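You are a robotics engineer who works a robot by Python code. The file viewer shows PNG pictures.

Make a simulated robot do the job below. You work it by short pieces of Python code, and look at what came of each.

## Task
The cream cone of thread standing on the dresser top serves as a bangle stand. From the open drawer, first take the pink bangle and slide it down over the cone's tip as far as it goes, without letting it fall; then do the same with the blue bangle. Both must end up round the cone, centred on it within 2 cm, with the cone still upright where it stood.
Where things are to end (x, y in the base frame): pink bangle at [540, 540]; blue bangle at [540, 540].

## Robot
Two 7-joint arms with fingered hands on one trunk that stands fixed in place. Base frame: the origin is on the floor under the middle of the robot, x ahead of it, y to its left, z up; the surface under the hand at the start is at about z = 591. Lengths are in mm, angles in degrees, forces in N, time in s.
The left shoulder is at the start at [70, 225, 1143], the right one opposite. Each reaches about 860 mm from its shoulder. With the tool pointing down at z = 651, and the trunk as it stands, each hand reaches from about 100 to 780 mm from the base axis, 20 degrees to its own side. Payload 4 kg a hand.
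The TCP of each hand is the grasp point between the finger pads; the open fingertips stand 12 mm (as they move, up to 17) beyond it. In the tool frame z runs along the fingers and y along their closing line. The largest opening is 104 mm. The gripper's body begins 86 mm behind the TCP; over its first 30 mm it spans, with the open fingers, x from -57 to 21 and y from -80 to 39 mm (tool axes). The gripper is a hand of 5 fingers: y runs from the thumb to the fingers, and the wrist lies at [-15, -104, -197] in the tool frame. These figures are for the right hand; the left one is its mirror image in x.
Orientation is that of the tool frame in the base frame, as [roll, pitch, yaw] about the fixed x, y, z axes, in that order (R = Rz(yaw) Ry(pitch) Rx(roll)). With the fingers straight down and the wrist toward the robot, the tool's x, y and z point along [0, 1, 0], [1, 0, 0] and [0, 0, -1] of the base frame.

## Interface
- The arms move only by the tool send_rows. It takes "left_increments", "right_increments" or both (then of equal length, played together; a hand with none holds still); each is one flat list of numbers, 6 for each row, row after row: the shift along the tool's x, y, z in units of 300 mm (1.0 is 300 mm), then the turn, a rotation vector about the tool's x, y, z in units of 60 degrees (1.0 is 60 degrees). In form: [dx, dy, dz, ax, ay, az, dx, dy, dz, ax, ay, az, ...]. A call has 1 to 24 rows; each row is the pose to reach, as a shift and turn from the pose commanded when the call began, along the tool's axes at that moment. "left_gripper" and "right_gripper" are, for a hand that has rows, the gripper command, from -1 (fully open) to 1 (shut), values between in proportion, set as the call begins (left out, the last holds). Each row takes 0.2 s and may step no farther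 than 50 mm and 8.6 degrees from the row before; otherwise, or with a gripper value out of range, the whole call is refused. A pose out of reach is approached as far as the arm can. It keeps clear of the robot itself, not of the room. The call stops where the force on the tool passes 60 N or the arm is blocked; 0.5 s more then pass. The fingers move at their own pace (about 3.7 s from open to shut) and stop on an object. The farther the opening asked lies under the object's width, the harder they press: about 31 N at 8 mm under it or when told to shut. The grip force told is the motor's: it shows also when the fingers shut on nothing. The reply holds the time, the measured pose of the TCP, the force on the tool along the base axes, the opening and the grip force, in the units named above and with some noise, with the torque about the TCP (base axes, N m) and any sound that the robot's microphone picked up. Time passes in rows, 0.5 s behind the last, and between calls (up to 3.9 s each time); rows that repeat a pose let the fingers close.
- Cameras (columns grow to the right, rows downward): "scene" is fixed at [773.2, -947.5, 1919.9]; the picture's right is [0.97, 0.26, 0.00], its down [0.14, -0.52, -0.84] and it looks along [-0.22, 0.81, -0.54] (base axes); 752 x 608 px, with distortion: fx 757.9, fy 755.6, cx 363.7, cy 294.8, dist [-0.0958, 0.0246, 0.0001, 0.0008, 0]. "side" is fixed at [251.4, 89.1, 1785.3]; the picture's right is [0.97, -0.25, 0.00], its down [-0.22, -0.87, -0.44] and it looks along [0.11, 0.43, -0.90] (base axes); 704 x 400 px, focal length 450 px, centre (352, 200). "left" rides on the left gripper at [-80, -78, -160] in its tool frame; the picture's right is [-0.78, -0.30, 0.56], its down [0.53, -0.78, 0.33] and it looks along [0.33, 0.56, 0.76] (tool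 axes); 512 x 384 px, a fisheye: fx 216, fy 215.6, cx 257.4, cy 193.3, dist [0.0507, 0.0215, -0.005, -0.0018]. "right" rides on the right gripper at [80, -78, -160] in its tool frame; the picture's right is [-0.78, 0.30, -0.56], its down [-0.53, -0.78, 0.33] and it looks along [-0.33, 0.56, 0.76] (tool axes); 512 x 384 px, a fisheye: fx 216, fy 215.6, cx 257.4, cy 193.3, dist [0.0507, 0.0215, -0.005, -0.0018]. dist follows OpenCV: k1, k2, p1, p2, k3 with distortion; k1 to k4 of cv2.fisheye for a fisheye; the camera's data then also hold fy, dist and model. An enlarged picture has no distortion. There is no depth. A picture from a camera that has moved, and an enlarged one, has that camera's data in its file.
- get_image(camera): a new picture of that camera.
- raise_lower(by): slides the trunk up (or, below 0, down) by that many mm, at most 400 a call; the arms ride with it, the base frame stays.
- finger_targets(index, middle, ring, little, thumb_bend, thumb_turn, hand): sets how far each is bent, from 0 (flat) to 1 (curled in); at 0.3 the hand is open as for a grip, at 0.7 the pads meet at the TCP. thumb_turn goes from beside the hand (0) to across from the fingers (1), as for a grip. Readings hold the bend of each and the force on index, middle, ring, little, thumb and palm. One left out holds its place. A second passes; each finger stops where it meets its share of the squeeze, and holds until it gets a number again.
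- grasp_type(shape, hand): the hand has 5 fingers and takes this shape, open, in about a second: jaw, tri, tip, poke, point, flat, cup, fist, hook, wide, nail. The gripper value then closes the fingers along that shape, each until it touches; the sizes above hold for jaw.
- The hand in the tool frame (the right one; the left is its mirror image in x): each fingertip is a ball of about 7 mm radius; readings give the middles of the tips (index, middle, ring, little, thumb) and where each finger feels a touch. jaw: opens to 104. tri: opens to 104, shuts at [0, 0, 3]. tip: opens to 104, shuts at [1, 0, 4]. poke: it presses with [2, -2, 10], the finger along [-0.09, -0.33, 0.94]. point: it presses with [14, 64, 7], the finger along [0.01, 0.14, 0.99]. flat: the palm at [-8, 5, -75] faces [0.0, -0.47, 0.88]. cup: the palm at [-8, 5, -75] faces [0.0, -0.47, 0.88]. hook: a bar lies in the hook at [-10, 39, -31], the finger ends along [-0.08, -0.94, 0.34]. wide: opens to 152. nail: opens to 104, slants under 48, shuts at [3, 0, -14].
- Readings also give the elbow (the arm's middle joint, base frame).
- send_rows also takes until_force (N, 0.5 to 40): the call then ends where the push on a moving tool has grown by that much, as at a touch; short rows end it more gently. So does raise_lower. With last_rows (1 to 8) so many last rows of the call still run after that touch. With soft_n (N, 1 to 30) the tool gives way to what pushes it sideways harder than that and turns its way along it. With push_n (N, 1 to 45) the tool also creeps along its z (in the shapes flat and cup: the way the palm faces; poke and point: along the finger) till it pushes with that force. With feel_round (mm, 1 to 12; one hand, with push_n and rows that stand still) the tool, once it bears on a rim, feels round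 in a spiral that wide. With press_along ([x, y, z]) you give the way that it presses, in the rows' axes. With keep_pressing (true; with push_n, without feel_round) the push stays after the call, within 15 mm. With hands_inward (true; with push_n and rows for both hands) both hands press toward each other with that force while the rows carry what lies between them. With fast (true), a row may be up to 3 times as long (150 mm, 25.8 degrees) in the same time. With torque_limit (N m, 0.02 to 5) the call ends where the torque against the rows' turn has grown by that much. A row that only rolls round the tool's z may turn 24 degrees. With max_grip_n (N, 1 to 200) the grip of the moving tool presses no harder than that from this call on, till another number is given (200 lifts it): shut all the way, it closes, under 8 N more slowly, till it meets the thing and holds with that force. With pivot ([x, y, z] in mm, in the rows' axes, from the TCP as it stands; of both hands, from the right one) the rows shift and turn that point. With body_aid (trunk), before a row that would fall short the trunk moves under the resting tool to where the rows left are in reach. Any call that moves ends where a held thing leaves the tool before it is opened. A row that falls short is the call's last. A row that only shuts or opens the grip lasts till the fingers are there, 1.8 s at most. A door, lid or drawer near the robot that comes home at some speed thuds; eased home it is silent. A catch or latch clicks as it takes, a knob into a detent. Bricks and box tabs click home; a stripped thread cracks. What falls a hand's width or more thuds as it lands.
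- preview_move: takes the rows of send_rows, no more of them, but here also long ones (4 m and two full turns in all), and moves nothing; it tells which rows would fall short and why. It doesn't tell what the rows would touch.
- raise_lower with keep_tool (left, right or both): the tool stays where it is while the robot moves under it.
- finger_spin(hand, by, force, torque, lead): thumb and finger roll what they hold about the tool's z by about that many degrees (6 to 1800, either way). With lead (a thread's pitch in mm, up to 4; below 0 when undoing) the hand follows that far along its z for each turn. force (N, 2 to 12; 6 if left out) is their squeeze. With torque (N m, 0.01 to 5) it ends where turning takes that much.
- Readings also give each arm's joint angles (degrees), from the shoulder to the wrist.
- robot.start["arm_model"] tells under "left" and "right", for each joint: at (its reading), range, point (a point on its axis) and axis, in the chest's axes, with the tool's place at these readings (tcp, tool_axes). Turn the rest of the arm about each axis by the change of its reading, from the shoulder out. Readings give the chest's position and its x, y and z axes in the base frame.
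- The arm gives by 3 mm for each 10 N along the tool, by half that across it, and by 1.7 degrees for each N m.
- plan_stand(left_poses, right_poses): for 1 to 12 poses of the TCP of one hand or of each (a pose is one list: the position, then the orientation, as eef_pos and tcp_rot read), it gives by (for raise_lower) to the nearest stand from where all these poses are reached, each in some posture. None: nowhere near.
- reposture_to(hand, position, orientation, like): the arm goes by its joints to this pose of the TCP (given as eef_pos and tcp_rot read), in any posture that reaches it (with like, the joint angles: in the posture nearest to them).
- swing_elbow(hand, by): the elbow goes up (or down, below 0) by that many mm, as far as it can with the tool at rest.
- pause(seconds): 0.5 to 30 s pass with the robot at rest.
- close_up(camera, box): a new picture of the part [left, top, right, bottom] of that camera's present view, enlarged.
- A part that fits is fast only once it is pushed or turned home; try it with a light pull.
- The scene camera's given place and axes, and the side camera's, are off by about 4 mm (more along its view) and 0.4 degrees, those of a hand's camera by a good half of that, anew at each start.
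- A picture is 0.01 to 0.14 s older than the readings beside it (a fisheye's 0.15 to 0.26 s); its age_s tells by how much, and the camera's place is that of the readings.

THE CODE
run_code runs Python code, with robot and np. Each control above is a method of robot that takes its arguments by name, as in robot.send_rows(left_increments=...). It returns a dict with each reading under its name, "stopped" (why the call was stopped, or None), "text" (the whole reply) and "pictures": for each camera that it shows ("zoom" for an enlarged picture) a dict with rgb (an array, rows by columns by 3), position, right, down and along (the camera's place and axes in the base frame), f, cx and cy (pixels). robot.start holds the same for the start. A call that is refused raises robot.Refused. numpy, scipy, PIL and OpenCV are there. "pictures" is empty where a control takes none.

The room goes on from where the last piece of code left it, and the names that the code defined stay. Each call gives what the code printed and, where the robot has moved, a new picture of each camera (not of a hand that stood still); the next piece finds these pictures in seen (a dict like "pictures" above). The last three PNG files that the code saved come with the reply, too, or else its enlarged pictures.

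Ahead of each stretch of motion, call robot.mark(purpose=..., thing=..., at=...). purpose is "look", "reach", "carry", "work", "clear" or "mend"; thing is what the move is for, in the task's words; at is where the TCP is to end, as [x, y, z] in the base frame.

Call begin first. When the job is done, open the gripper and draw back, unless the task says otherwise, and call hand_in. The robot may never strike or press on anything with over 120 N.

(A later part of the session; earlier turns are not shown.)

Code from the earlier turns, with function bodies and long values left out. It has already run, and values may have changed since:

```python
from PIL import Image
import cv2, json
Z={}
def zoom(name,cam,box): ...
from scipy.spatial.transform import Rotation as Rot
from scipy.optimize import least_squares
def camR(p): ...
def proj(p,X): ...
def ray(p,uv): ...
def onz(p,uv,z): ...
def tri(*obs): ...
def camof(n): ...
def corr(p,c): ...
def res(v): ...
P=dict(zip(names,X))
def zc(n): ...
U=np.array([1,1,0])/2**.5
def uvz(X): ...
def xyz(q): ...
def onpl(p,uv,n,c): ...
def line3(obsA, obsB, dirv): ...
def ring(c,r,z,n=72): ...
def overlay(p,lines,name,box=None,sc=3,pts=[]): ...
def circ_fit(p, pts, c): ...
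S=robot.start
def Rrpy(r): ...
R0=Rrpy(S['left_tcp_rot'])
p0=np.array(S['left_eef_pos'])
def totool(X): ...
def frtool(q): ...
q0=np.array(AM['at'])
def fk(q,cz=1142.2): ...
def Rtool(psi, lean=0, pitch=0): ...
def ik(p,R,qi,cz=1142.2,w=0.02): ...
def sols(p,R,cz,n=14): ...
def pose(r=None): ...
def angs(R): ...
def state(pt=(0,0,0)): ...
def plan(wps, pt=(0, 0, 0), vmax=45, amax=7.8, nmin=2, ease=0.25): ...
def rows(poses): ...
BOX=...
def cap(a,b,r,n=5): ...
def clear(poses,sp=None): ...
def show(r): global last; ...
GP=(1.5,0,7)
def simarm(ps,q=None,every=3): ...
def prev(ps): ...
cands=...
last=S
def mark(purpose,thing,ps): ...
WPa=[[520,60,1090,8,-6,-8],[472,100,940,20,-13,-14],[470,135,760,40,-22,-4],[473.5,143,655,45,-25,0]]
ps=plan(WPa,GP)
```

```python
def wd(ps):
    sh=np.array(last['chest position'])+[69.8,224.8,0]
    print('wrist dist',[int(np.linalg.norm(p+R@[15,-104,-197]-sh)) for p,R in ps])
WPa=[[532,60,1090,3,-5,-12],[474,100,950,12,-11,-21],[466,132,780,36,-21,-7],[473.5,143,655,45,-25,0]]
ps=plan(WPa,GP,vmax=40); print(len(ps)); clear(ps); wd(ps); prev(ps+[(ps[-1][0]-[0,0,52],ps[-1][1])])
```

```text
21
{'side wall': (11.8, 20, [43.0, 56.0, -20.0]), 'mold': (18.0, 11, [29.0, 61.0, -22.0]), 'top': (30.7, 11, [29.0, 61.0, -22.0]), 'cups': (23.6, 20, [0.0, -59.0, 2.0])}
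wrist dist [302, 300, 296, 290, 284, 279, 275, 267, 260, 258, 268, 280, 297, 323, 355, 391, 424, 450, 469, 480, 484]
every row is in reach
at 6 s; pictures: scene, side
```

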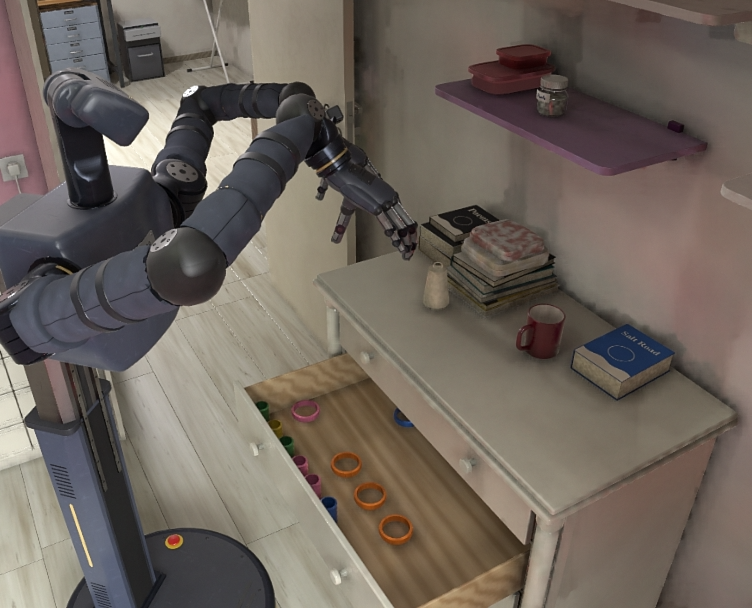

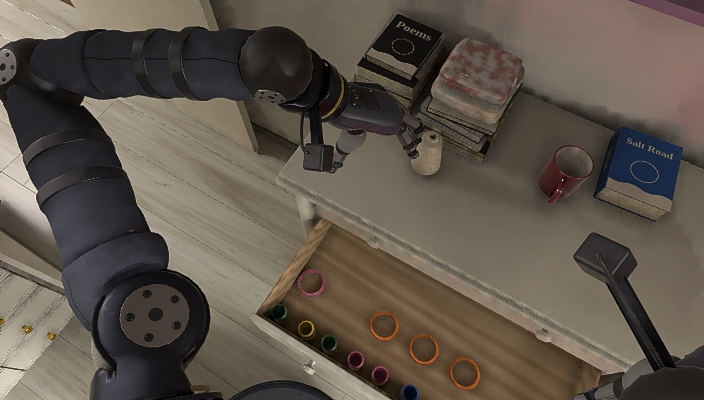

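```python
WPa=[[532,60,1090,3,-5,-13],[472,100,950,11,-11,-22],[465,130,780,36,-21,-7],[473.5,142,652,45,-25,0]]
ps=plan(WPa,GP,vmax=38); print(len(ps)); clear(ps); wd(ps)
t=robot.preview_move(left_increments=rows(ps))['text']; print(t)
if t.startswith('every'):
    mark('reach','pink bangle',ps)
    show(robot.send_rows(left_increments=rows(ps),left_gripper=-0.75,max_grip_n=10))
```

```text
22
{'side wall': (12.8, 21, [43.0, 56.0, -20.0]), 'mold': (20.1, 12, [29.0, 61.0, -22.0]), 'top': (31.6, 11, [29.0, 61.0, -22.0]), 'cups': (23.2, 20, [0.0, -59.0, 2.0])}
wrist dist [302, 300, 297, 292, 287, 283, 279, 272, 264, 259, 263, 274, 287, 307, 334, 366, 401, 432, 456, 473, 483, 487]
every row is in reach
left fingertips at the last pose, as now bent (base frame): [[282.0, 470.0, 653.0], [271.0, 482.0, 659.0], [262.0, 493.0, 670.0], [256.0, 494.0, 693.0], [196.0, 391.0, 656.0]]
stopped None t 11.0 state [474.  136.8 658.1  45.2 -25.1   0.1]
time_s: 11.0
left_eef_pos: [238.5, 431.9, 658.1]
left_tcp_rot: [179.9, -25.1, 135.2]
left_contact_force: [-0.1, -0.7, -0.2]
left_moment: [0.02, -0.03, 0.0]
left_gripper_width: 90.1
left_grip_force: 0.1
left_shape: jaw
left_bend: [0.35, 0.35, 0.35, 0.35, 0.36, 0.98]
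left_finger forces: [0.0, 0.0, 0.0, 0.1, 0.0, 0.0]
left_fingertips: [[-5.6, 52.1, 4.5], [10.9, 52.6, 4.1], [27.2, 53.7, 0.0], [43.1, 53.5, -16.4], [0.5, -53.7, 3.3]]
left_joint angles: [18.4, 52.1, -91.5, 87.9, 2.7, -77.5, 119.4]
left_elbow: [137.7, 474.0, 1094.5]
left joints allow a turn about the tool's z of: [100.0, -140.0]
trunk travel left (down, up): [-798.0, 142.0]
chest position: [-0.4, 0.4, 1302.8]
elbow uvz [ 432.5  237.8 1094.5]
at 11 s; pictures: scene, left, side
```

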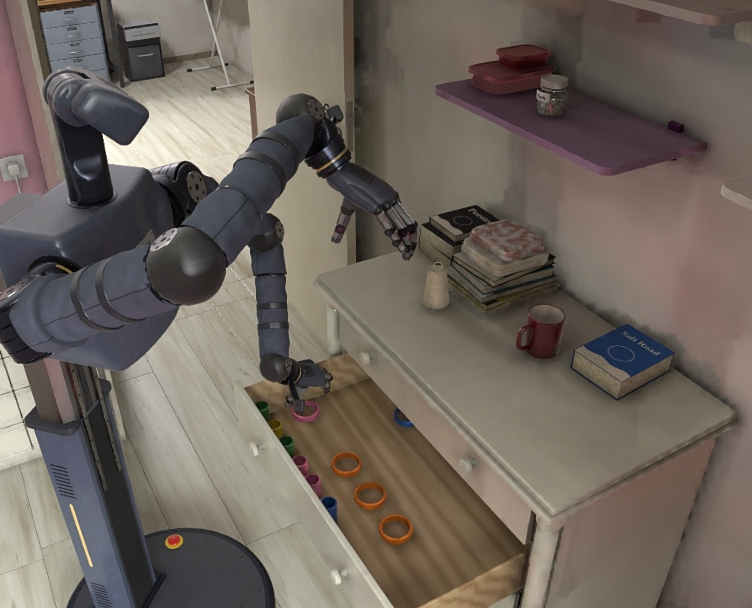

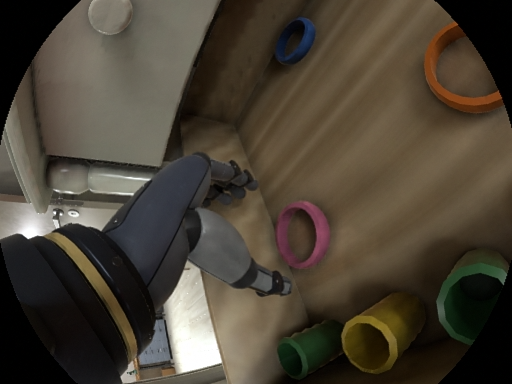

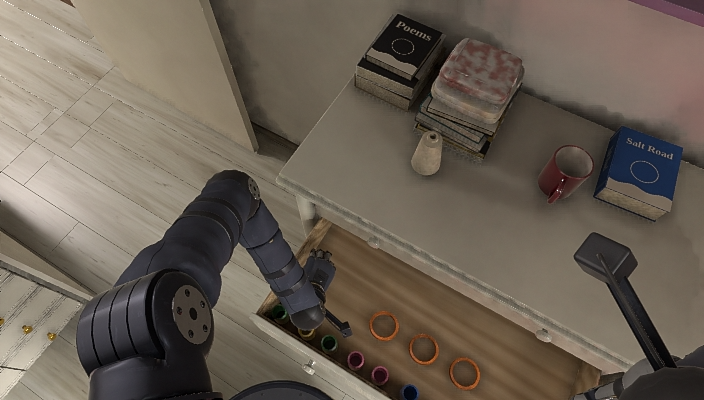

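```python
H1=last; V1=dict(seen)
zoom('La','left',[225,160,355,310])
zoom('Lb','left',[255,5,335,85])
zoom('Lc','left',[130,0,300,170])
```

```text
La {'position': array([282. , 278. , 769.9]), 'right': array([ 0.1, -0.5, -0.8]), 'down': array([-1. , -0.1, -0.1]), 'along': array([-0.1,  0.8, -0.5]), 'f': 645.2, 'cx': 139.8, 'cy': 106.5, 'age_s': 0.192, 'rgb': (512, 512, 3)}
Lb {'position': array([282. , 278. , 769.9]), 'right': array([ 0.1, -0.5, -0.8]), 'down': array([-1. , -0.1, -0.1]), 'along': array([-0.1,  0.8, -0.5]), 'f': 825.2, 'cx': 64.6, 'cy': 957.9, 'age_s': 0.192, 'rgb': (512, 512, 3)}
Lc {'position': array([282. , 278. , 769.9]), 'right': array([ 0.1, -0.5, -0.8]), 'down': array([-1. , -0.1, -0.1]), 'along': array([-0.1,  0.8, -0.5]), 'f': 422.9, 'cx': 385.0, 'cy': 558.1, 'age_s': 0.192, 'rgb': (512, 512, 3)}
at 11 s; pictures: La.png, Lb.png, Lc.png
```

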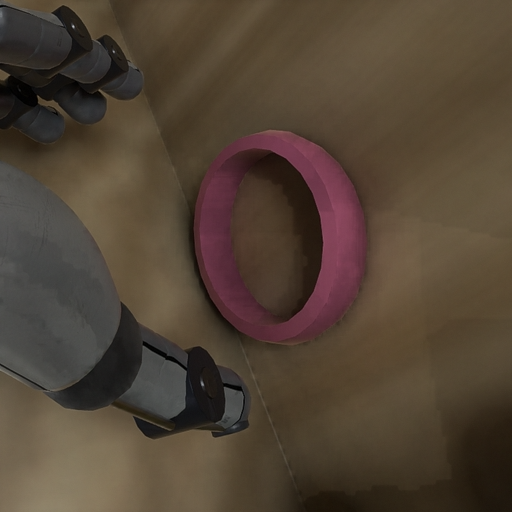

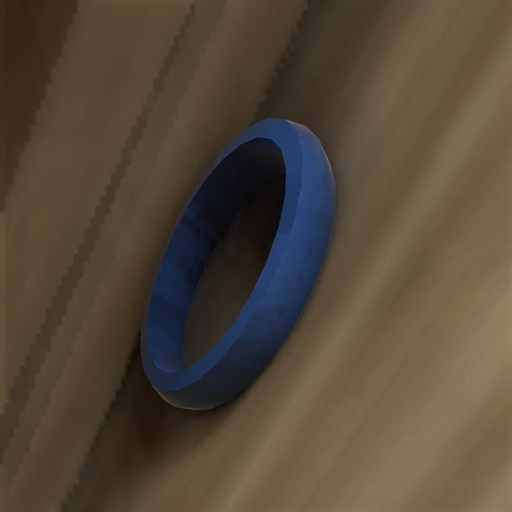

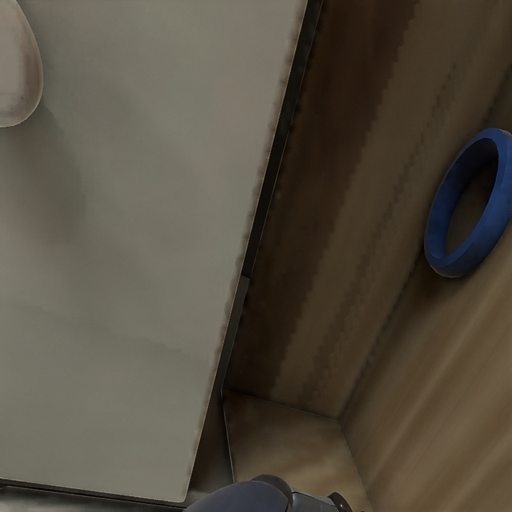

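```python
def big(n,box,sc=3,gain=1.5,name=None):
    im=Z[n]['rgb'][box[1]:box[3],box[0]:box[2]]
    im=np.clip(cv2.resize(im,None,fx=sc,fy=sc,interpolation=cv2.INTER_CUBIC)*float(gain),0,255).astype(np.uint8)
    Image.fromarray(im).save((name or 'b_'+n)+'.png')
c=P['pink']
p1,R1=pose()
tips=np.array(last['left_fingertips'])@R1.T+p1
overlay(Z['La'],[ring(c,30.4,611.5),ring(c,37.4,603),ring(c,30.4,594.5),xyz([[350,188.6,594.5],[600,188.6,594.5]])],'o1',[60,40,400,450],sc=2,pts=tips)
big('La',[180,115,385,360],4)
big('Lb',[120,100,360,420],3,2.0)
```

```text
at 11 s; pictures: o1.png, b_La.png, b_Lb.png
```

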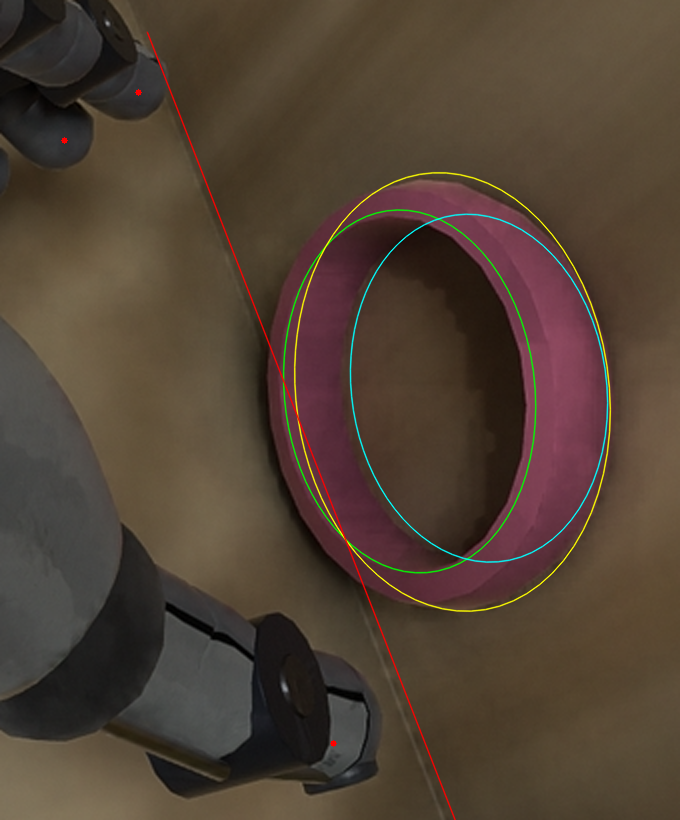

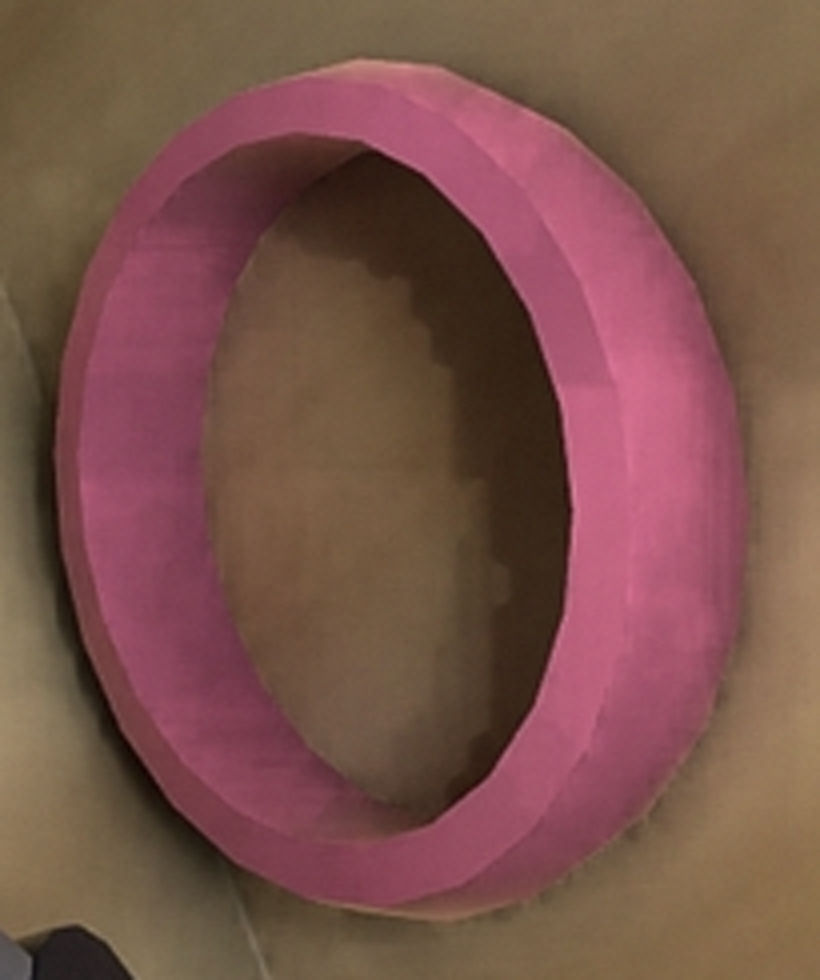

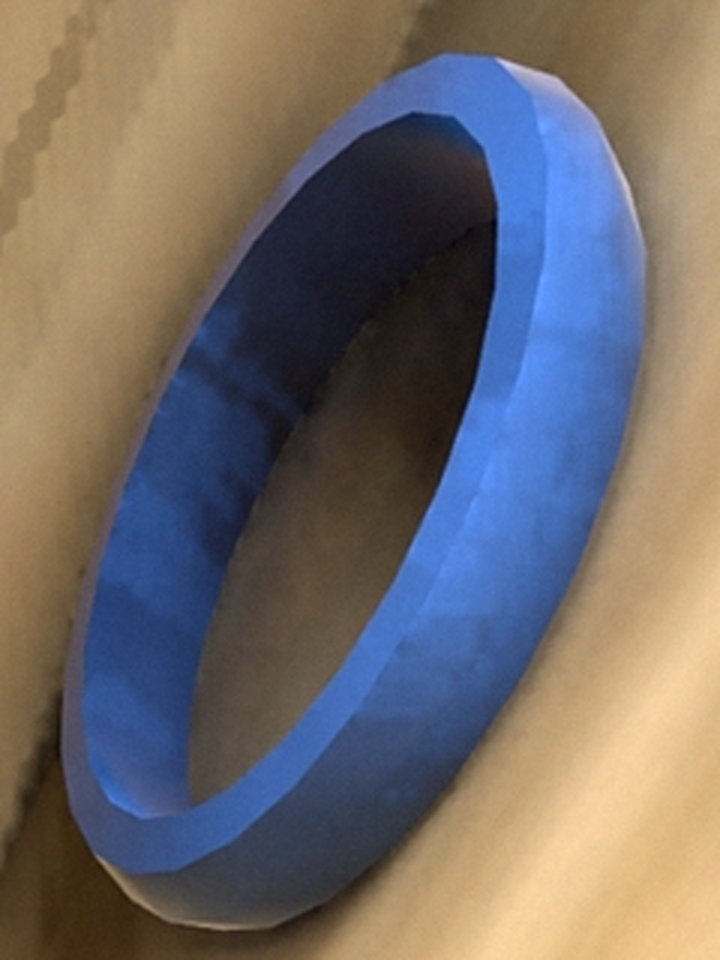

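```python
def unbig(pts,box,sc): return [((x+.5)/sc-.5+box[0],(y+.5)/sc-.5+box[1]) for x,y in pts]
pk=unbig([(297,132),(362,140),(428,178),(487,237),(532,315),(561,405),(573,510),(563,610),(538,700),(495,775),(438,823),(372,843),(298,838),(225,798),(163,738),(118,655),(88,560),(77,462),(84,370),(106,282),(140,222),(183,178),(238,145)],[180,115],4)
pkb=unbig([(310,182),(258,240),(222,320),(205,410),(205,500),(220,590),(255,678),(305,748),(365,793)],[180,115],4)
bl=unbig([(415,112),(455,118),(485,148),(498,205),(493,285),(475,380),(440,485),(392,585),(337,675),(280,745),(222,795),(170,817),(130,812),(98,785),(85,740),(86,660),(100,570),(130,470),(170,375),(218,290),(268,222),(320,168),(368,130)],[120,100],3)
def cfit(p,pts,z):
    Q=np.array([onz(p,uv,z)[:2] for uv in pts]); s=least_squares(lambda v:np.linalg.norm(Q-v[:2],axis=1)-v[2],[*Q.mean(0),30]); return uvz([*s.x[:2],z]),round(s.x[2],2),round(s.fun.std(),2)
for z in(604,607,609,611.5): print('pink',cfit(Z['La'],pk,z),'blue',cfit(Z['Lb'],bl,z))
for z in(589,591,593,595): print('bottom',cfit(Z['La'],pkb,z))
print('wall',uvz(onz(Z['La'],(303,510),591)),uvz(onz(Z['La'],(160,135),591)))
print('back corner',uvz(onz(Z['Lc'],(339,420),591)),uvz(onz(Z['Lb'],(62,510),591)),uvz(onz(Z['Lb'],(306,5),591)))
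print('front bottom',[uvz(onpl(Z['Lc'],uv,U,607.5)) for uv in[(308,2),(240,280),(186,498)]])
for uu in(620,626,632): print('rail bottom',[uvz(onpl(Z['Lc'],uv,U,uu)) for uv in[(325,2),(251,277)]])
print('knob',uvz(onpl(V1['left'],(110,14),U,577)))
print('cups',cfit(V1['left'],[(343,335),(352,320),(372,316),(390,332),(396,352),(386,370),(364,372),(347,358)],654),cfit(V1['left'],[(343,335),(352,320),(372,316),(390,332),(396,352),(386,370),(364,372),(347,358)],651))
```

```text
pink (array([477.6, 152.9, 604. ]), np.float64(31.66), np.float64(0.23)) blue (array([702.5,   1.8, 604. ]), np.float64(31.55), np.float64(0.24))
pink (array([476.1, 150. , 607. ]), np.float64(31.09), np.float64(0.23)) blue (array([696.9,   1.7, 607. ]), np.float64(30.98), np.float64(0.23))
pink (array([475.1, 148.2, 609. ]), np.float64(30.7), np.float64(0.23)) blue (array([693.2,   1.6, 609. ]), np.float64(30.6), np.float64(0.23))
pink (array([473.9, 145.8, 611.5]), np.float64(30.23), np.float64(0.22)) blue (array([688.6,   1.6, 611.5]), np.float64(30.13), np.float64(0.23))
bottom (array([476.5, 151.6, 589. ]), np.float64(31.61), np.float64(0.23))
bottom (array([475.6, 149.9, 591. ]), np.float64(31.26), np.float64(0.23))
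bottom (array([474.7, 148.1, 593. ]), np.float64(30.91), np.float64(0.23))
bottom (array([473.9, 146.4, 595. ]), np.float64(30.56), np.float64(0.22))
wall [394.7 196.1 591. ] [554.6 195.2 591. ]
back corner [744.6 193.5 591. ] [744.1 100.1 591. ] [744.7 -61.6 591. ]
front bottom [array([607.5, -16.8, 731.8]), array([607.5,  65.5, 731.7]), array([607.5, 196.8, 731.9])]
rail bottom [array([620. , -20.3, 724.6]), array([620. ,  66.5, 725.3])]
rail bottom [array([626. , -20.8, 723.4]), array([626. ,  68.3, 724.1])]
rail bottom [array([632. , -21.3, 722.2]), array([632. ,  70.2, 722.9])]
knob [577.   30.7 808.6]
cups (array([362.8,  85.8, 654. ]), np.float64(18.83), np.float64(0.63)) (array([362. ,  88.1, 651. ]), np.float64(19.32), np.float64(0.65))
at 11 s; pictures: none, as the robot has not moved
```

```python
BOX['side wall']=([327,190,580],[800,200,705]); BOX['rail']=([622,-560,721],[1100,240,740]); BOX['upper']=([607,-560,731],[1100,240,900]); BOX['back']=([740,-560,580],[760,200,705])
ps=plan([[474.8,146,625,45,-25,0],[474.8,146,603,45,-25,0]],GP,vmax=5.5)
print(len(ps)); clear(ps)
mark('reach','pink bangle',ps)
show(robot.send_rows(left_increments=rows(ps),until_force=3))
zoom('Ld','left',[215,165,325,300])
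zoom('sc_g','scene',[245,360,370,460])
```

```text
13
{'side wall': (10.8, 12, [43.0, 56.0, -20.0]), 'front': (21.6, 12, [15.0, -104.0, -197.0]), 'front in': (32.0, 12, [-87.0, -83.0, -173.0]), 'cups': (24.1, 0, [0.0, -59.0, 2.0])}
stopped None t 13.9 state [474.1 143.2 607.5  45.2 -25.   -0. ]
time_s: 13.9
left_eef_pos: [234.0, 436.5, 607.5]
left_tcp_rot: [-180.0, -25.0, 135.2]
left_contact_force: [0.5, -0.3, 0.5]
left_moment: [-0.01, 0.01, 0.01]
left_gripper_width: 90.1
left_grip_force: 0.0
left_shape: jaw
left_bend: [0.35, 0.35, 0.35, 0.35, 0.36, 0.98]
left_finger forces: [0.0, 0.1, 0.1, 0.1, 0.1, 0.0]
left_fingertips: [[-5.6, 52.1, 4.5], [10.9, 52.6, 4.1], [27.2, 53.7, 0.0], [43.1, 53.5, -16.4], [0.5, -53.7, 3.3]]
left_joint angles: [15.9, 45.0, -90.9, 73.7, 1.2, -70.4, 120.6]
left_elbow: [140.4, 443.9, 1067.7]
left joints allow a turn about the tool's z of: [170.0, -100.0]
trunk travel left (down, up): [-798.0, 142.0]
chest position: [-0.4, 0.4, 1302.8]
elbow uvz [ 413.2  214.6 1067.7]
Ld {'position': array([278.8, 283. , 719.4]), 'right': array([ 0.1, -0.5, -0.8]), 'down': array([-1. , -0.1, -0.1]), 'along': array([-0.1,  0.8, -0.5]), 'f': 749.6, 'cx': 206.0, 'cy': 101.6, 'age_s': 0.196, 'rgb': (512, 512, 3)}
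sc_g {'position': array([ 773.2, -947.5, 1919.9]), 'right': array([1. , 0.3, 0. ]), 'down': array([ 0.1, -0.5, -0.8]), 'along': array([-0.2,  0.8, -0.5]), 'f': 4524.4, 'cx': 713.9, 'cy': -391.0, 'age_s': 0.025, 'rgb': (605, 752, 3)}
at 14 s; pictures: scene, left, side, Ld.png, sc_g.png
```

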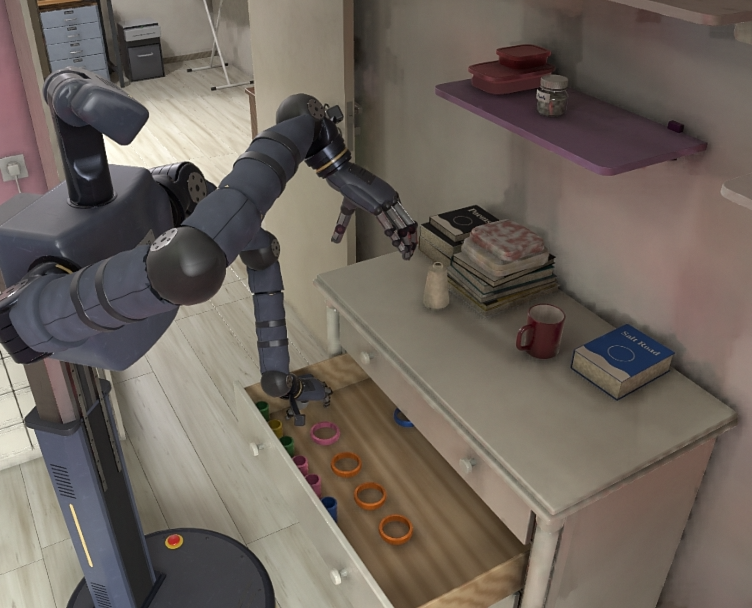

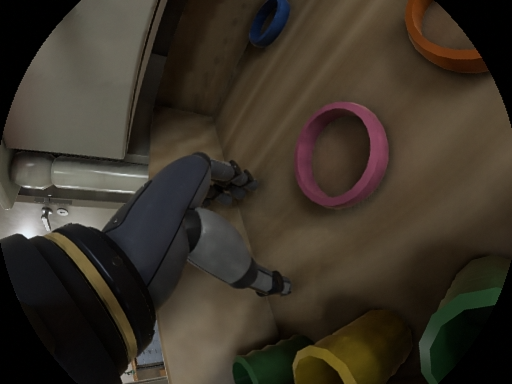

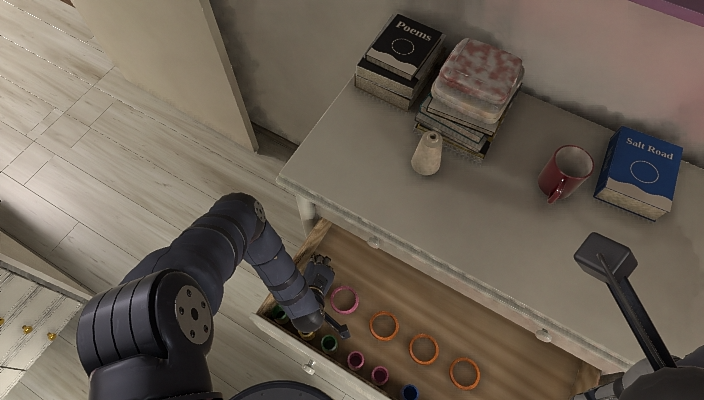

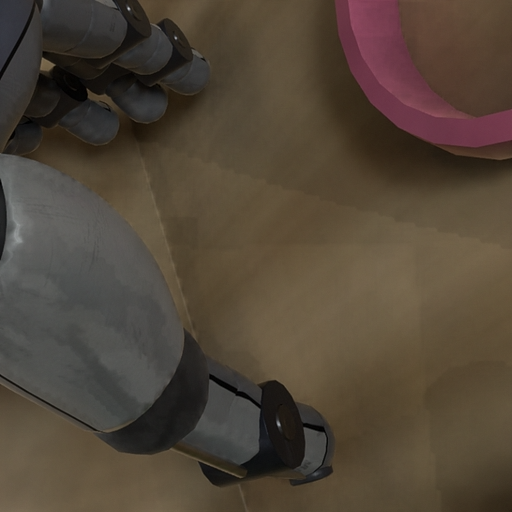

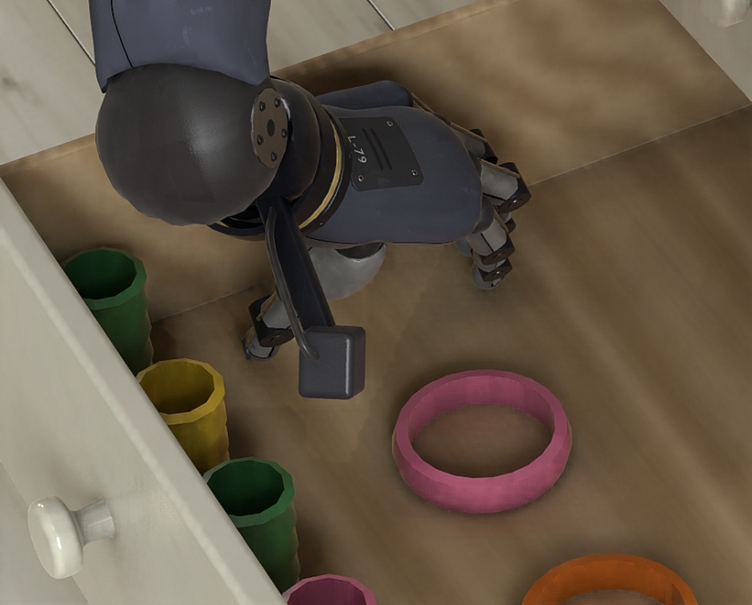

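```python
H2=last; V2=dict(seen)
zoom('Le','left',[280,90,405,220])
zoom('Lf','left',[235,0,305,65])
zoom('sd_p2','side',[290,268,407,335])
```

```text
Le {'position': array([278.8, 283. , 719.4]), 'right': array([ 0.1, -0.5, -0.8]), 'down': array([-1. , -0.1, -0.1]), 'along': array([-0.1,  0.8, -0.5]), 'f': 689.9, 'cx': -73.0, 'cy': 411.5, 'age_s': 0.196, 'rgb': (512, 512, 3)}
Lf {'position': array([278.8, 283. , 719.4]), 'right': array([ 0.1, -0.5, -0.8]), 'down': array([-1. , -0.1, -0.1]), 'along': array([-0.1,  0.8, -0.5]), 'f': 996.5, 'cx': 178.8, 'cy': 1170.8, 'age_s': 0.196, 'rgb': (512, 512, 3)}
sd_p2 {'position': array([ 251.4,   89.1, 1785.3]), 'right': array([ 1. , -0.2,  0. ]), 'down': array([-0.2, -0.9, -0.4]), 'along': array([ 0.1,  0.4, -0.9]), 'f': 2683.5, 'cx': 372.9, 'cy': -406.0, 'age_s': 0.023, 'rgb': (400, 704, 3)}
at 14 s; pictures: Le.png, Lf.png, sd_p2.png
```

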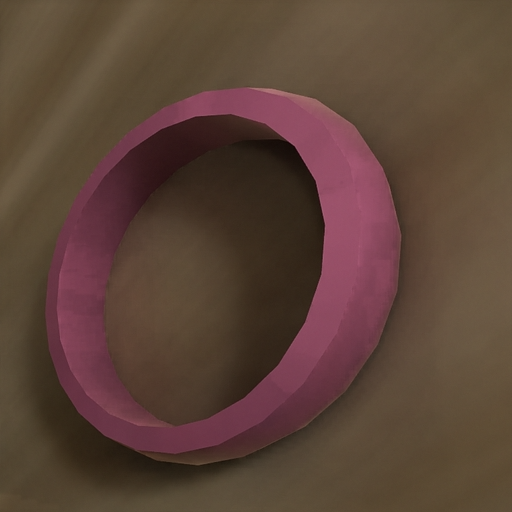

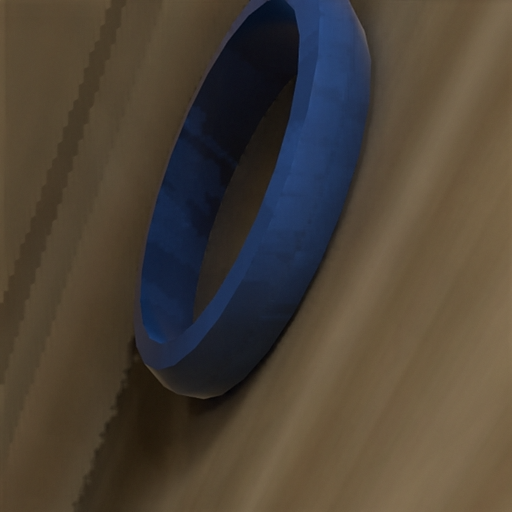

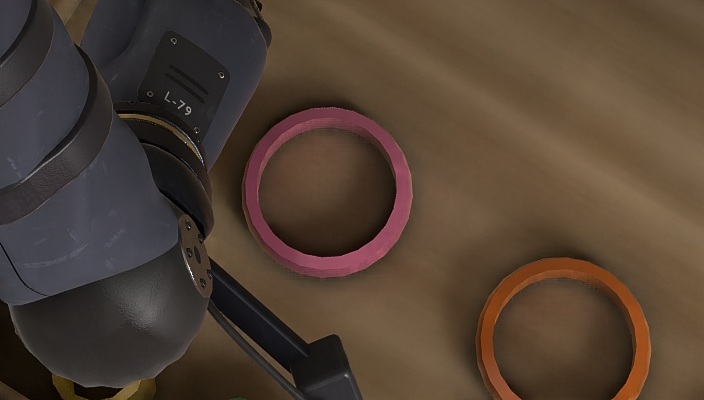

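```python
pk2=[(231,114),(265,123),(294,145),(315,180),(325,223),(321,273),(305,322),(278,367),(242,401),(203,421),(173,426),(136,424),(100,405),(72,370),(58,325),(59,277),(75,228),(100,183),(130,150),(162,128),(196,116)]
bl2=[(298,20),(297,70),(287,125),(269,187),(246,247),(220,293),(192,326),(162,343),(146,333),(141,300),(146,250),(160,195),(180,135),(207,78),(232,35),(260,5)]
for z in(606,608,610,612): print('pink',cfit(Z['Le'],pk2,z),'blue',cfit(Z['Lf'],bl2,z),cfit(Z['Lb'],bl,z))
print(uvz(tri((zc('sc_g'),(482,426)),(zc('sd_p2'),(328,187.5)))[0]))
```

```text
pink (array([480.8,  49.8, 606. ]), np.float64(30.72), np.float64(0.17)) blue (array([694.5,   1.8, 606. ]), np.float64(30.67), np.float64(0.46)) (array([698.8,   1.7, 606. ]), np.float64(31.17), np.float64(0.24))
pink (array([479.3,  48.9, 608. ]), np.float64(30.18), np.float64(0.16)) blue (array([689.2,   1.9, 608. ]), np.float64(30.13), np.float64(0.45)) (array([695.1,   1.7, 608. ]), np.float64(30.79), np.float64(0.23))
pink (array([477.9,  48.1, 610. ]), np.float64(29.64), np.float64(0.16)) blue (array([684. ,   1.9, 610. ]), np.float64(29.59), np.float64(0.44)) (array([691.4,   1.6, 610. ]), np.float64(30.41), np.float64(0.23))
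pink (array([476.4,  47.3, 612. ]), np.float64(29.1), np.float64(0.16)) blue (array([678.8,   1.9, 612. ]), np.float64(29.04), np.float64(0.44)) (array([687.7,   1.6, 612. ]), np.float64(30.03), np.float64(0.23))
[478.9  45.3 612.6]
at 14 s; pictures: none, as the robot has not moved
```

```python
ps=plan([[479,110,606,45,-25,0],[479.5,70,605,45,-25,0],[479.5,48.5,601.5,45,-25,0]],GP,vmax=18)
print(len(ps)); clear(ps)
mark('mend','pink bangle',ps)
show(robot.send_rows(left_increments=rows(ps)))
zoom('Ld','left',[215,165,325,300])
zoom('sc_g','scene',[255,375,380,475])
```

```text
8
{'side wall': (13.2, 0, [43.0, 56.0, -20.0]), 'front': (21.3, 0, [15.0, -104.0, -197.0]), 'front in': (32.3, 0, [-87.0, -83.0, -173.0]), 'cups': (24.9, 0, [0.0, -59.0, 2.0])}
stopped None t 15.8 state [479.8  43.1 607.2  44.6 -25.   -0. ]
time_s: 15.8
left_eef_pos: [308.8, 369.7, 607.2]
left_tcp_rot: [-180.0, -25.0, 134.6]
left_contact_force: [-0.9, 0.2, -0.3]
left_moment: [0.03, 0.02, -0.01]
left_gripper_width: 90.1
left_grip_force: 0.0
left_shape: jaw
left_bend: [0.35, 0.35, 0.35, 0.35, 0.36, 0.98]
left_finger forces: [0.1, 0.0, 0.0, 0.0, 0.1, 0.0]
left_fingertips: [[-5.6, 52.1, 4.5], [10.9, 52.6, 4.1], [27.2, 53.7, 0.0], [43.1, 53.5, -16.4], [0.5, -53.7, 3.3]]
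left_joint angles: [22.1, 35.0, -89.1, 67.9, 5.6, -74.8, 113.3]
left_elbow: [176.0, 396.1, 1043.0]
left joints allow a turn about the tool's z of: [100.0, -70.0]
trunk travel left (down, up): [-798.0, 142.0]
chest position: [-0.5, 0.4, 1302.8]
elbow uvz [ 404.5  155.6 1043. ]
Ld {'position': array([350.2, 215.7, 718.3]), 'right': array([ 0.1, -0.5, -0.8]), 'down': array([-1. , -0.1, -0.1]), 'along': array([-0. ,  0.8, -0.5]), 'f': 749.6, 'cx': 206.0, 'cy': 101.6, 'age_s': 0.176, 'rgb': (512, 512, 3)}
sc_g {'position': array([ 773.2, -947.5, 1919.9]), 'right': array([1. , 0.3, 0. ]), 'down': array([ 0.1, -0.5, -0.8]), 'along': array([-0.2,  0.8, -0.5]), 'f': 4516.7, 'cx': 653.7, 'cy': -479.9, 'age_s': 0.039, 'rgb': (605, 752, 3)}
at 16 s; pictures: scene, left, side, Ld.png, sc_g.png
```

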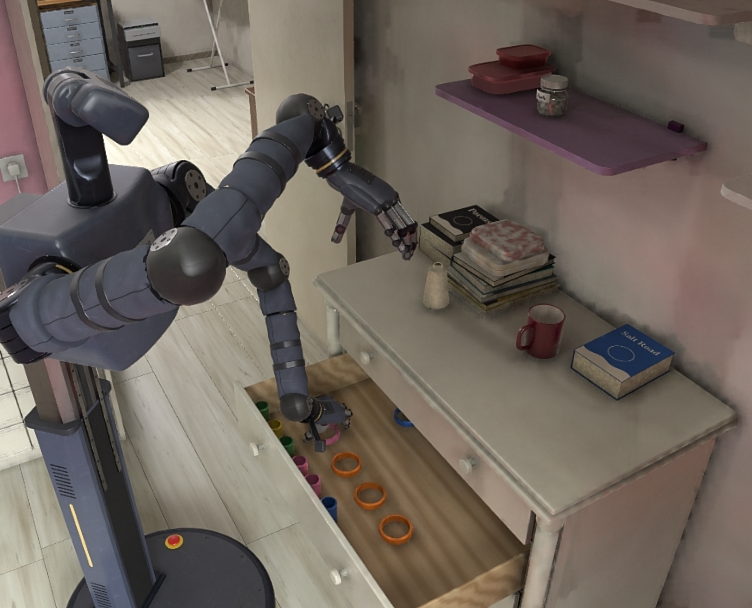

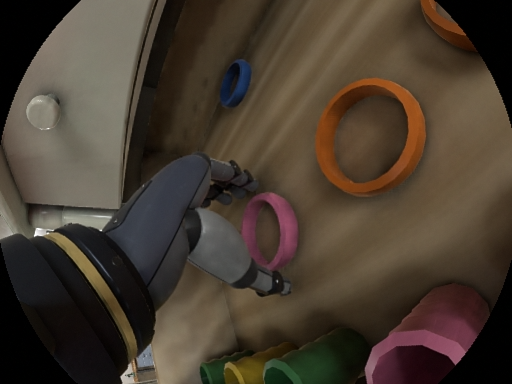

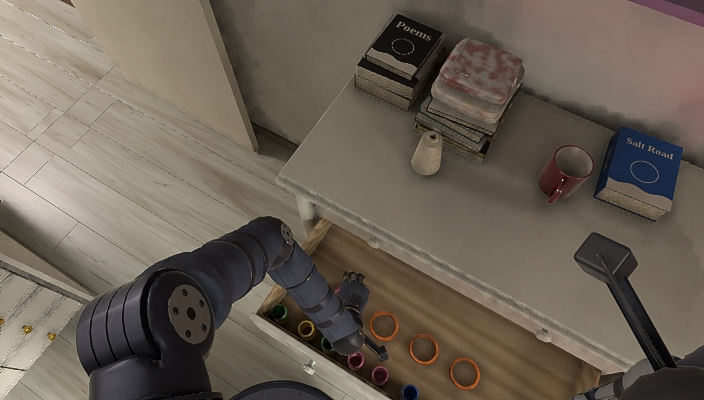

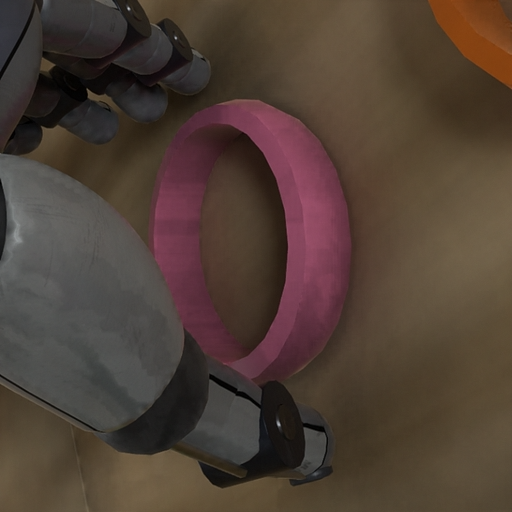

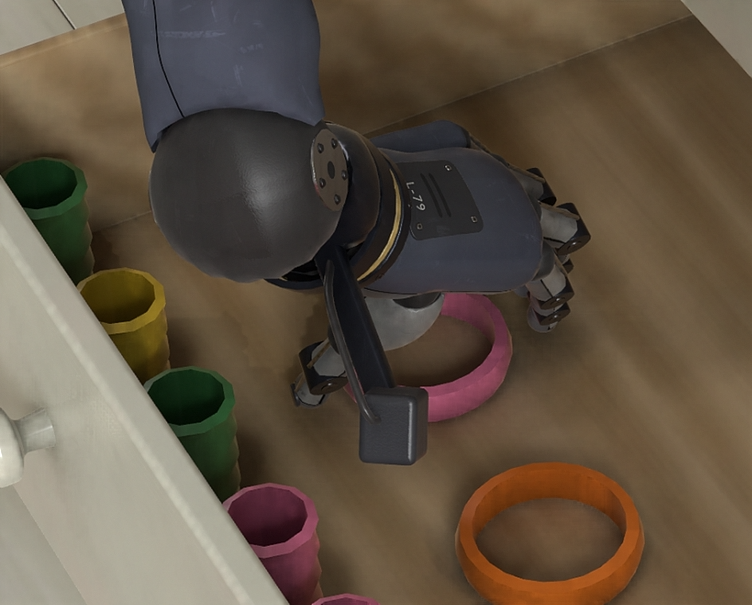

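```python
pk3=[(228,124),(247,133),(264,154),(277,184),(285,217),(287,253),(283,290),(273,320),(259,346),(240,360),(160,200),(165,174),(176,149),(190,132),(208,123)]
for z in(606,608,610): print(cfit(Z['Ld'],pk3,z))
robot.mark(purpose='reach',thing='pink bangle',at=[float(x) for x in last['left_eef_pos']])
show(robot.finger_targets(hand='left',index=0.52,middle=0.52,thumb_bend=0.52))
zoom('Lg','left',[215,165,325,300])
zoom('sc_g','scene',[255,375,380,475])
```

```text
(array([481.7,  49.3, 606. ]), np.float64(30.62), np.float64(0.41))
(array([480.2,  46.7, 608. ]), np.float64(30.07), np.float64(0.4))
(array([478.8,  44.1, 610. ]), np.float64(29.53), np.float64(0.39))
stopped None t 17.0 state [480.   43.3 607.3  44.8 -25.    0.1]
time_s: 17.0
left_eef_pos: [308.8, 370.0, 607.3]
left_tcp_rot: [179.9, -25.0, 134.8]
left_contact_force: [0.4, -0.1, -0.4]
left_mean force: [-0.28, -0.01, 0.14]
left_moment: [0.04, -0.02, -0.02]
left_gripper_width: 61.2
left_grip_force: 3.9
left_shape: fingers
left_bend: [0.44, 0.46, 0.35, 0.35, 0.47, 0.98]
left_finger forces: [1.5, 2.3, 0.0, 0.0, 3.6, 0.0]
left_fingertips: [[-7.1, 38.9, 5.7], [11.2, 39.4, 4.4], [27.2, 53.7, 0.0], [43.1, 53.5, -16.4], [-2.5, -36.6, 3.1]]
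left_touch: [[-7.5, 36.6, 8.1], [10.7, 33.0, 3.4], -, -, [-3.3, -31.3, 3.7]]
left_joint angles: [22.1, 35.1, -89.1, 68.0, 5.5, -74.9, 113.4]
left_elbow: [176.0, 396.1, 1043.0]
trunk travel left (down, up): [-798.0, 142.0]
chest position: [-0.4, 0.4, 1302.8]
elbow uvz [ 404.5  155.6 1043. ]
Lg {'position': array([350. , 216. , 718.4]), 'right': array([ 0.1, -0.5, -0.8]), 'down': array([-1. , -0.1, -0.1]), 'along': array([-0. ,  0.8, -0.5]), 'f': 749.6, 'cx': 206.0, 'cy': 101.6, 'age_s': 0.177, 'rgb': (512, 512, 3)}
sc_g {'position': array([ 773.2, -947.5, 1919.9]), 'right': array([1. , 0.3, 0. ]), 'down': array([ 0.1, -0.5, -0.8]), 'along': array([-0.2,  0.8, -0.5]), 'f': 4516.7, 'cx': 653.7, 'cy': -479.9, 'age_s': 0.039, 'rgb': (605, 752, 3)}
at 17 s; pictures: scene, left, side, Lg.png, sc_g.png
```

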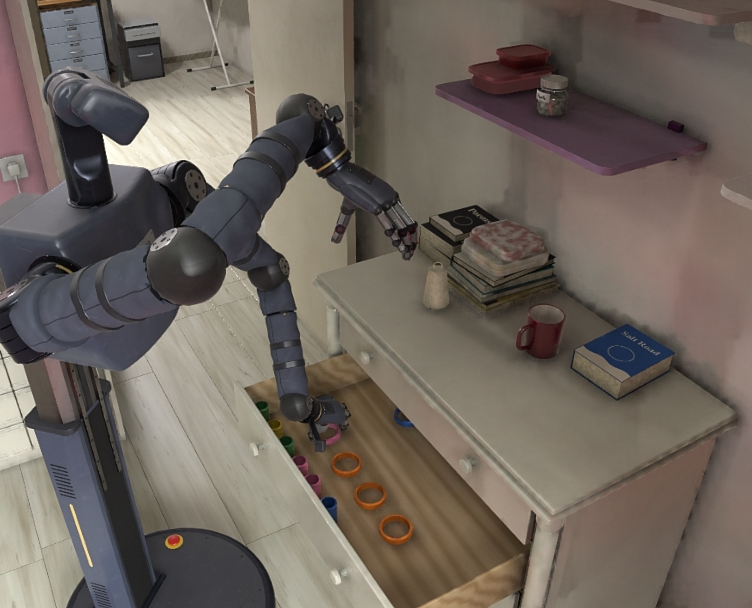

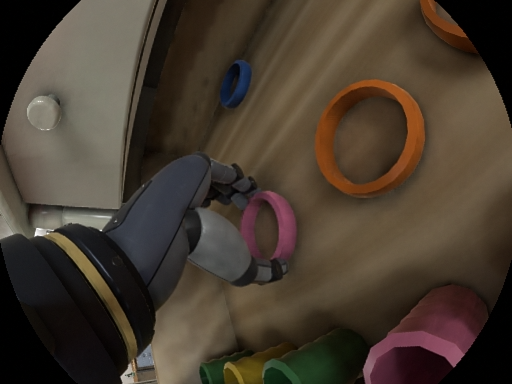

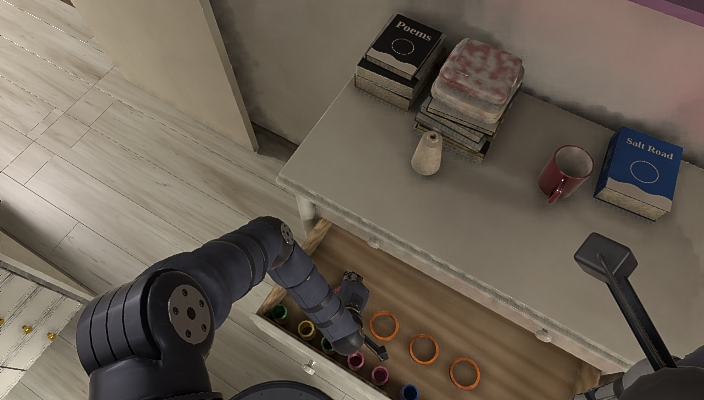

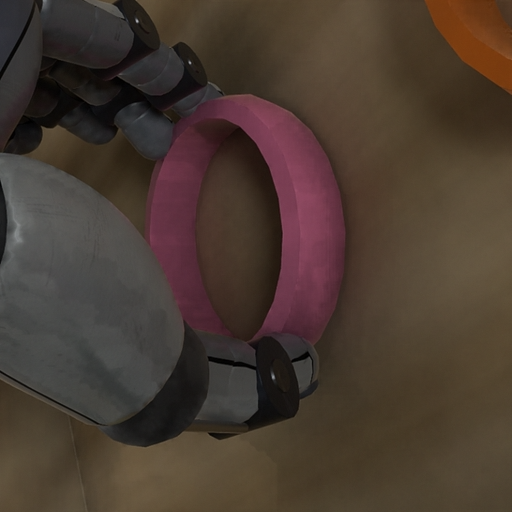

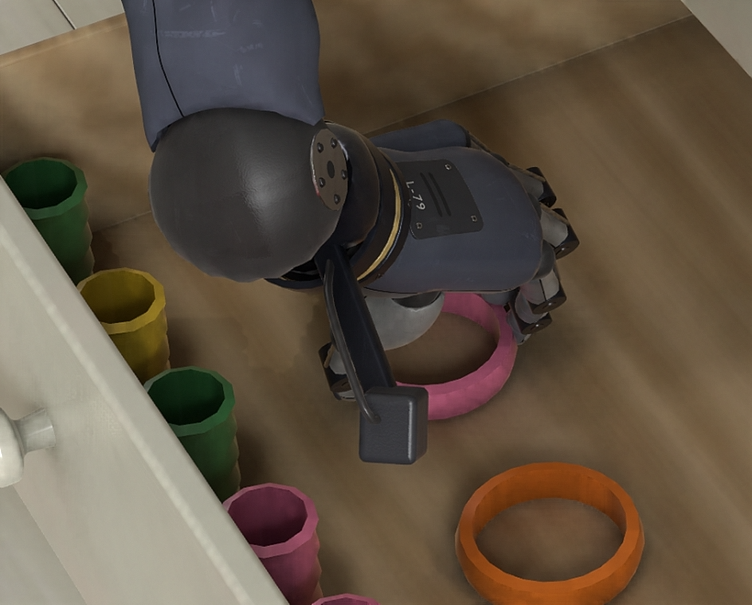

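```python
r=robot.get_image(camera='left'); print(r['text'][:1500])
zoom('Lg','left',[230,170,310,290])
zoom('Lh','left',[230,170,285,225])
zoom('Li','left',[245,235,300,290])
```

```text
taken
Lg {'position': array([350. , 216. , 718.4]), 'right': array([ 0.1, -0.5, -0.8]), 'down': array([-1. , -0.1, -0.1]), 'along': array([-0. ,  0.8, -0.5]), 'f': 860.9, 'cx': 201.0, 'cy': 95.0, 'age_s': 0.177, 'rgb': (512, 512, 3)}
Lh {'position': array([350. , 216. , 718.4]), 'right': array([ 0.1, -0.5, -0.8]), 'down': array([-1. , -0.1, -0.1]), 'along': array([-0. ,  0.8, -0.5]), 'f': 1910.0, 'cx': 255.3, 'cy': 218.0, 'age_s': 0.177, 'rgb': (512, 512, 3)}
Li {'position': array([350. , 216. , 718.4]), 'right': array([ 0.1, -0.5, -0.8]), 'down': array([-1. , -0.1, -0.1]), 'along': array([-0. ,  0.8, -0.5]), 'f': 1794.1, 'cx': 120.6, 'cy': -350.8, 'age_s': 0.177, 'rgb': (512, 512, 3)}
at 17 s; pictures: Lg.png, Lh.png, Li.png
```

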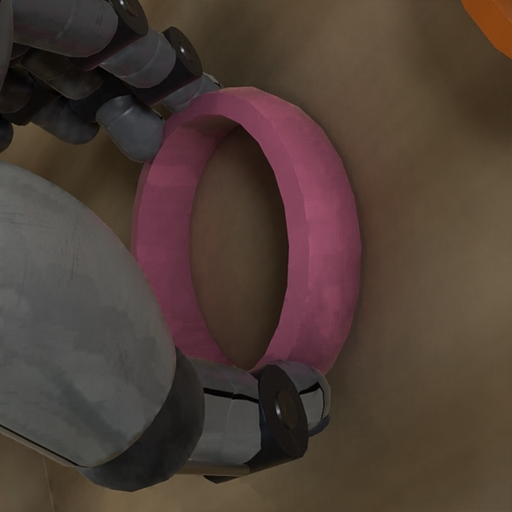

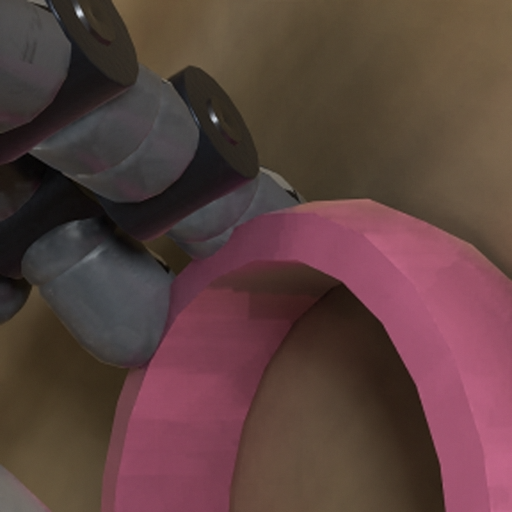

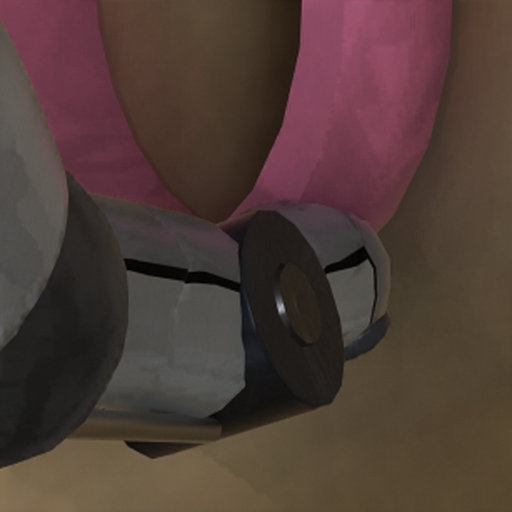

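```python
def ringfit(obs,c0,n0=(0,0,1),r=30.25,h=16.5,fixtilt=False):
    # obs: list of (picture, points, level) level 0 = top inner edge, 1 = bottom inner edge
    n0=np.array(n0,float)
    def nv(v):
        n=n0+np.array([v[3],v[4],0])/57.3*(0 if fixtilt else 1); return n/np.linalg.norm(n)
    def f(v):
        n=nv(v); out=[]
        for p,pts,lv in obs:
            c=v[:3]-n*h*lv
            out+=[np.linalg.norm(onpl(p,uv,n,n@c)-c)-r for uv in pts]
        return np.r_[out,v[3:]*0.01]
    s=least_squares(f,np.r_[c0,0,0]); return s.x[:3],nv(s.x),s.fun.std()
top=[(222,116),(243,126),(262,151),(277,187),(286,225),(288,268),(283,308),(271,343),(256,366),(136,250),(140,205),(150,168),(164,140),(182,123),(202,116)]
bot=[(222,143),(207,168),(196,200),(191,240),(192,280),(200,318),(213,348),(230,366)]
c,n,e=ringfit([(Z['Lg'],top,0),(Z['Lg'],bot,1)],xyz([480,48,608])); print(uvz(c),np.round(uvz(n),3).tolist(),e)
p1,R1=pose()
for t in last['left_fingertips']:
    d=p1+R1@np.array(t)-c; print('below top',round(-d@n,1),'radius',round(np.linalg.norm(d-n*(d@n)),1),uvz(d))
def ring3(c,n,r,k=72):
    a=np.cross(n,[1,0,0]);a/=np.linalg.norm(a);b=np.cross(n,a);t=np.linspace(0,2*np.pi,k+1)
    return c+r*(np.outer(np.cos(t),a)+np.outer(np.sin(t),b))
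overlay(Z['Lg'],[ring3(c,n,30.25),ring3(c-n*8.2,n,37.3),ring3(c-n*16.5,n,30.25)],'o1',[80,40,400,460],sc=2,pts=np.array(last['left_fingertips'])@R1.T+p1)
```

```text
[480.1  45.3 611.2] [0.019, -0.007, 1.0] 0.31868131542593015
below top 11.2 radius 39.5 [ 38.7  -6.3 -12. ]
below top 2.4 radius 40.5 [39.3  9.8 -3.1]
below top -8.5 radius 58.0 [53.6 22.3  7.6]
below top -30.1 radius 60.8 [53.4 29.8 29.2]
below top 8.5 radius 36.7 [-36.7  -2.9  -7.9]
at 17 s; pictures: o1.png
```

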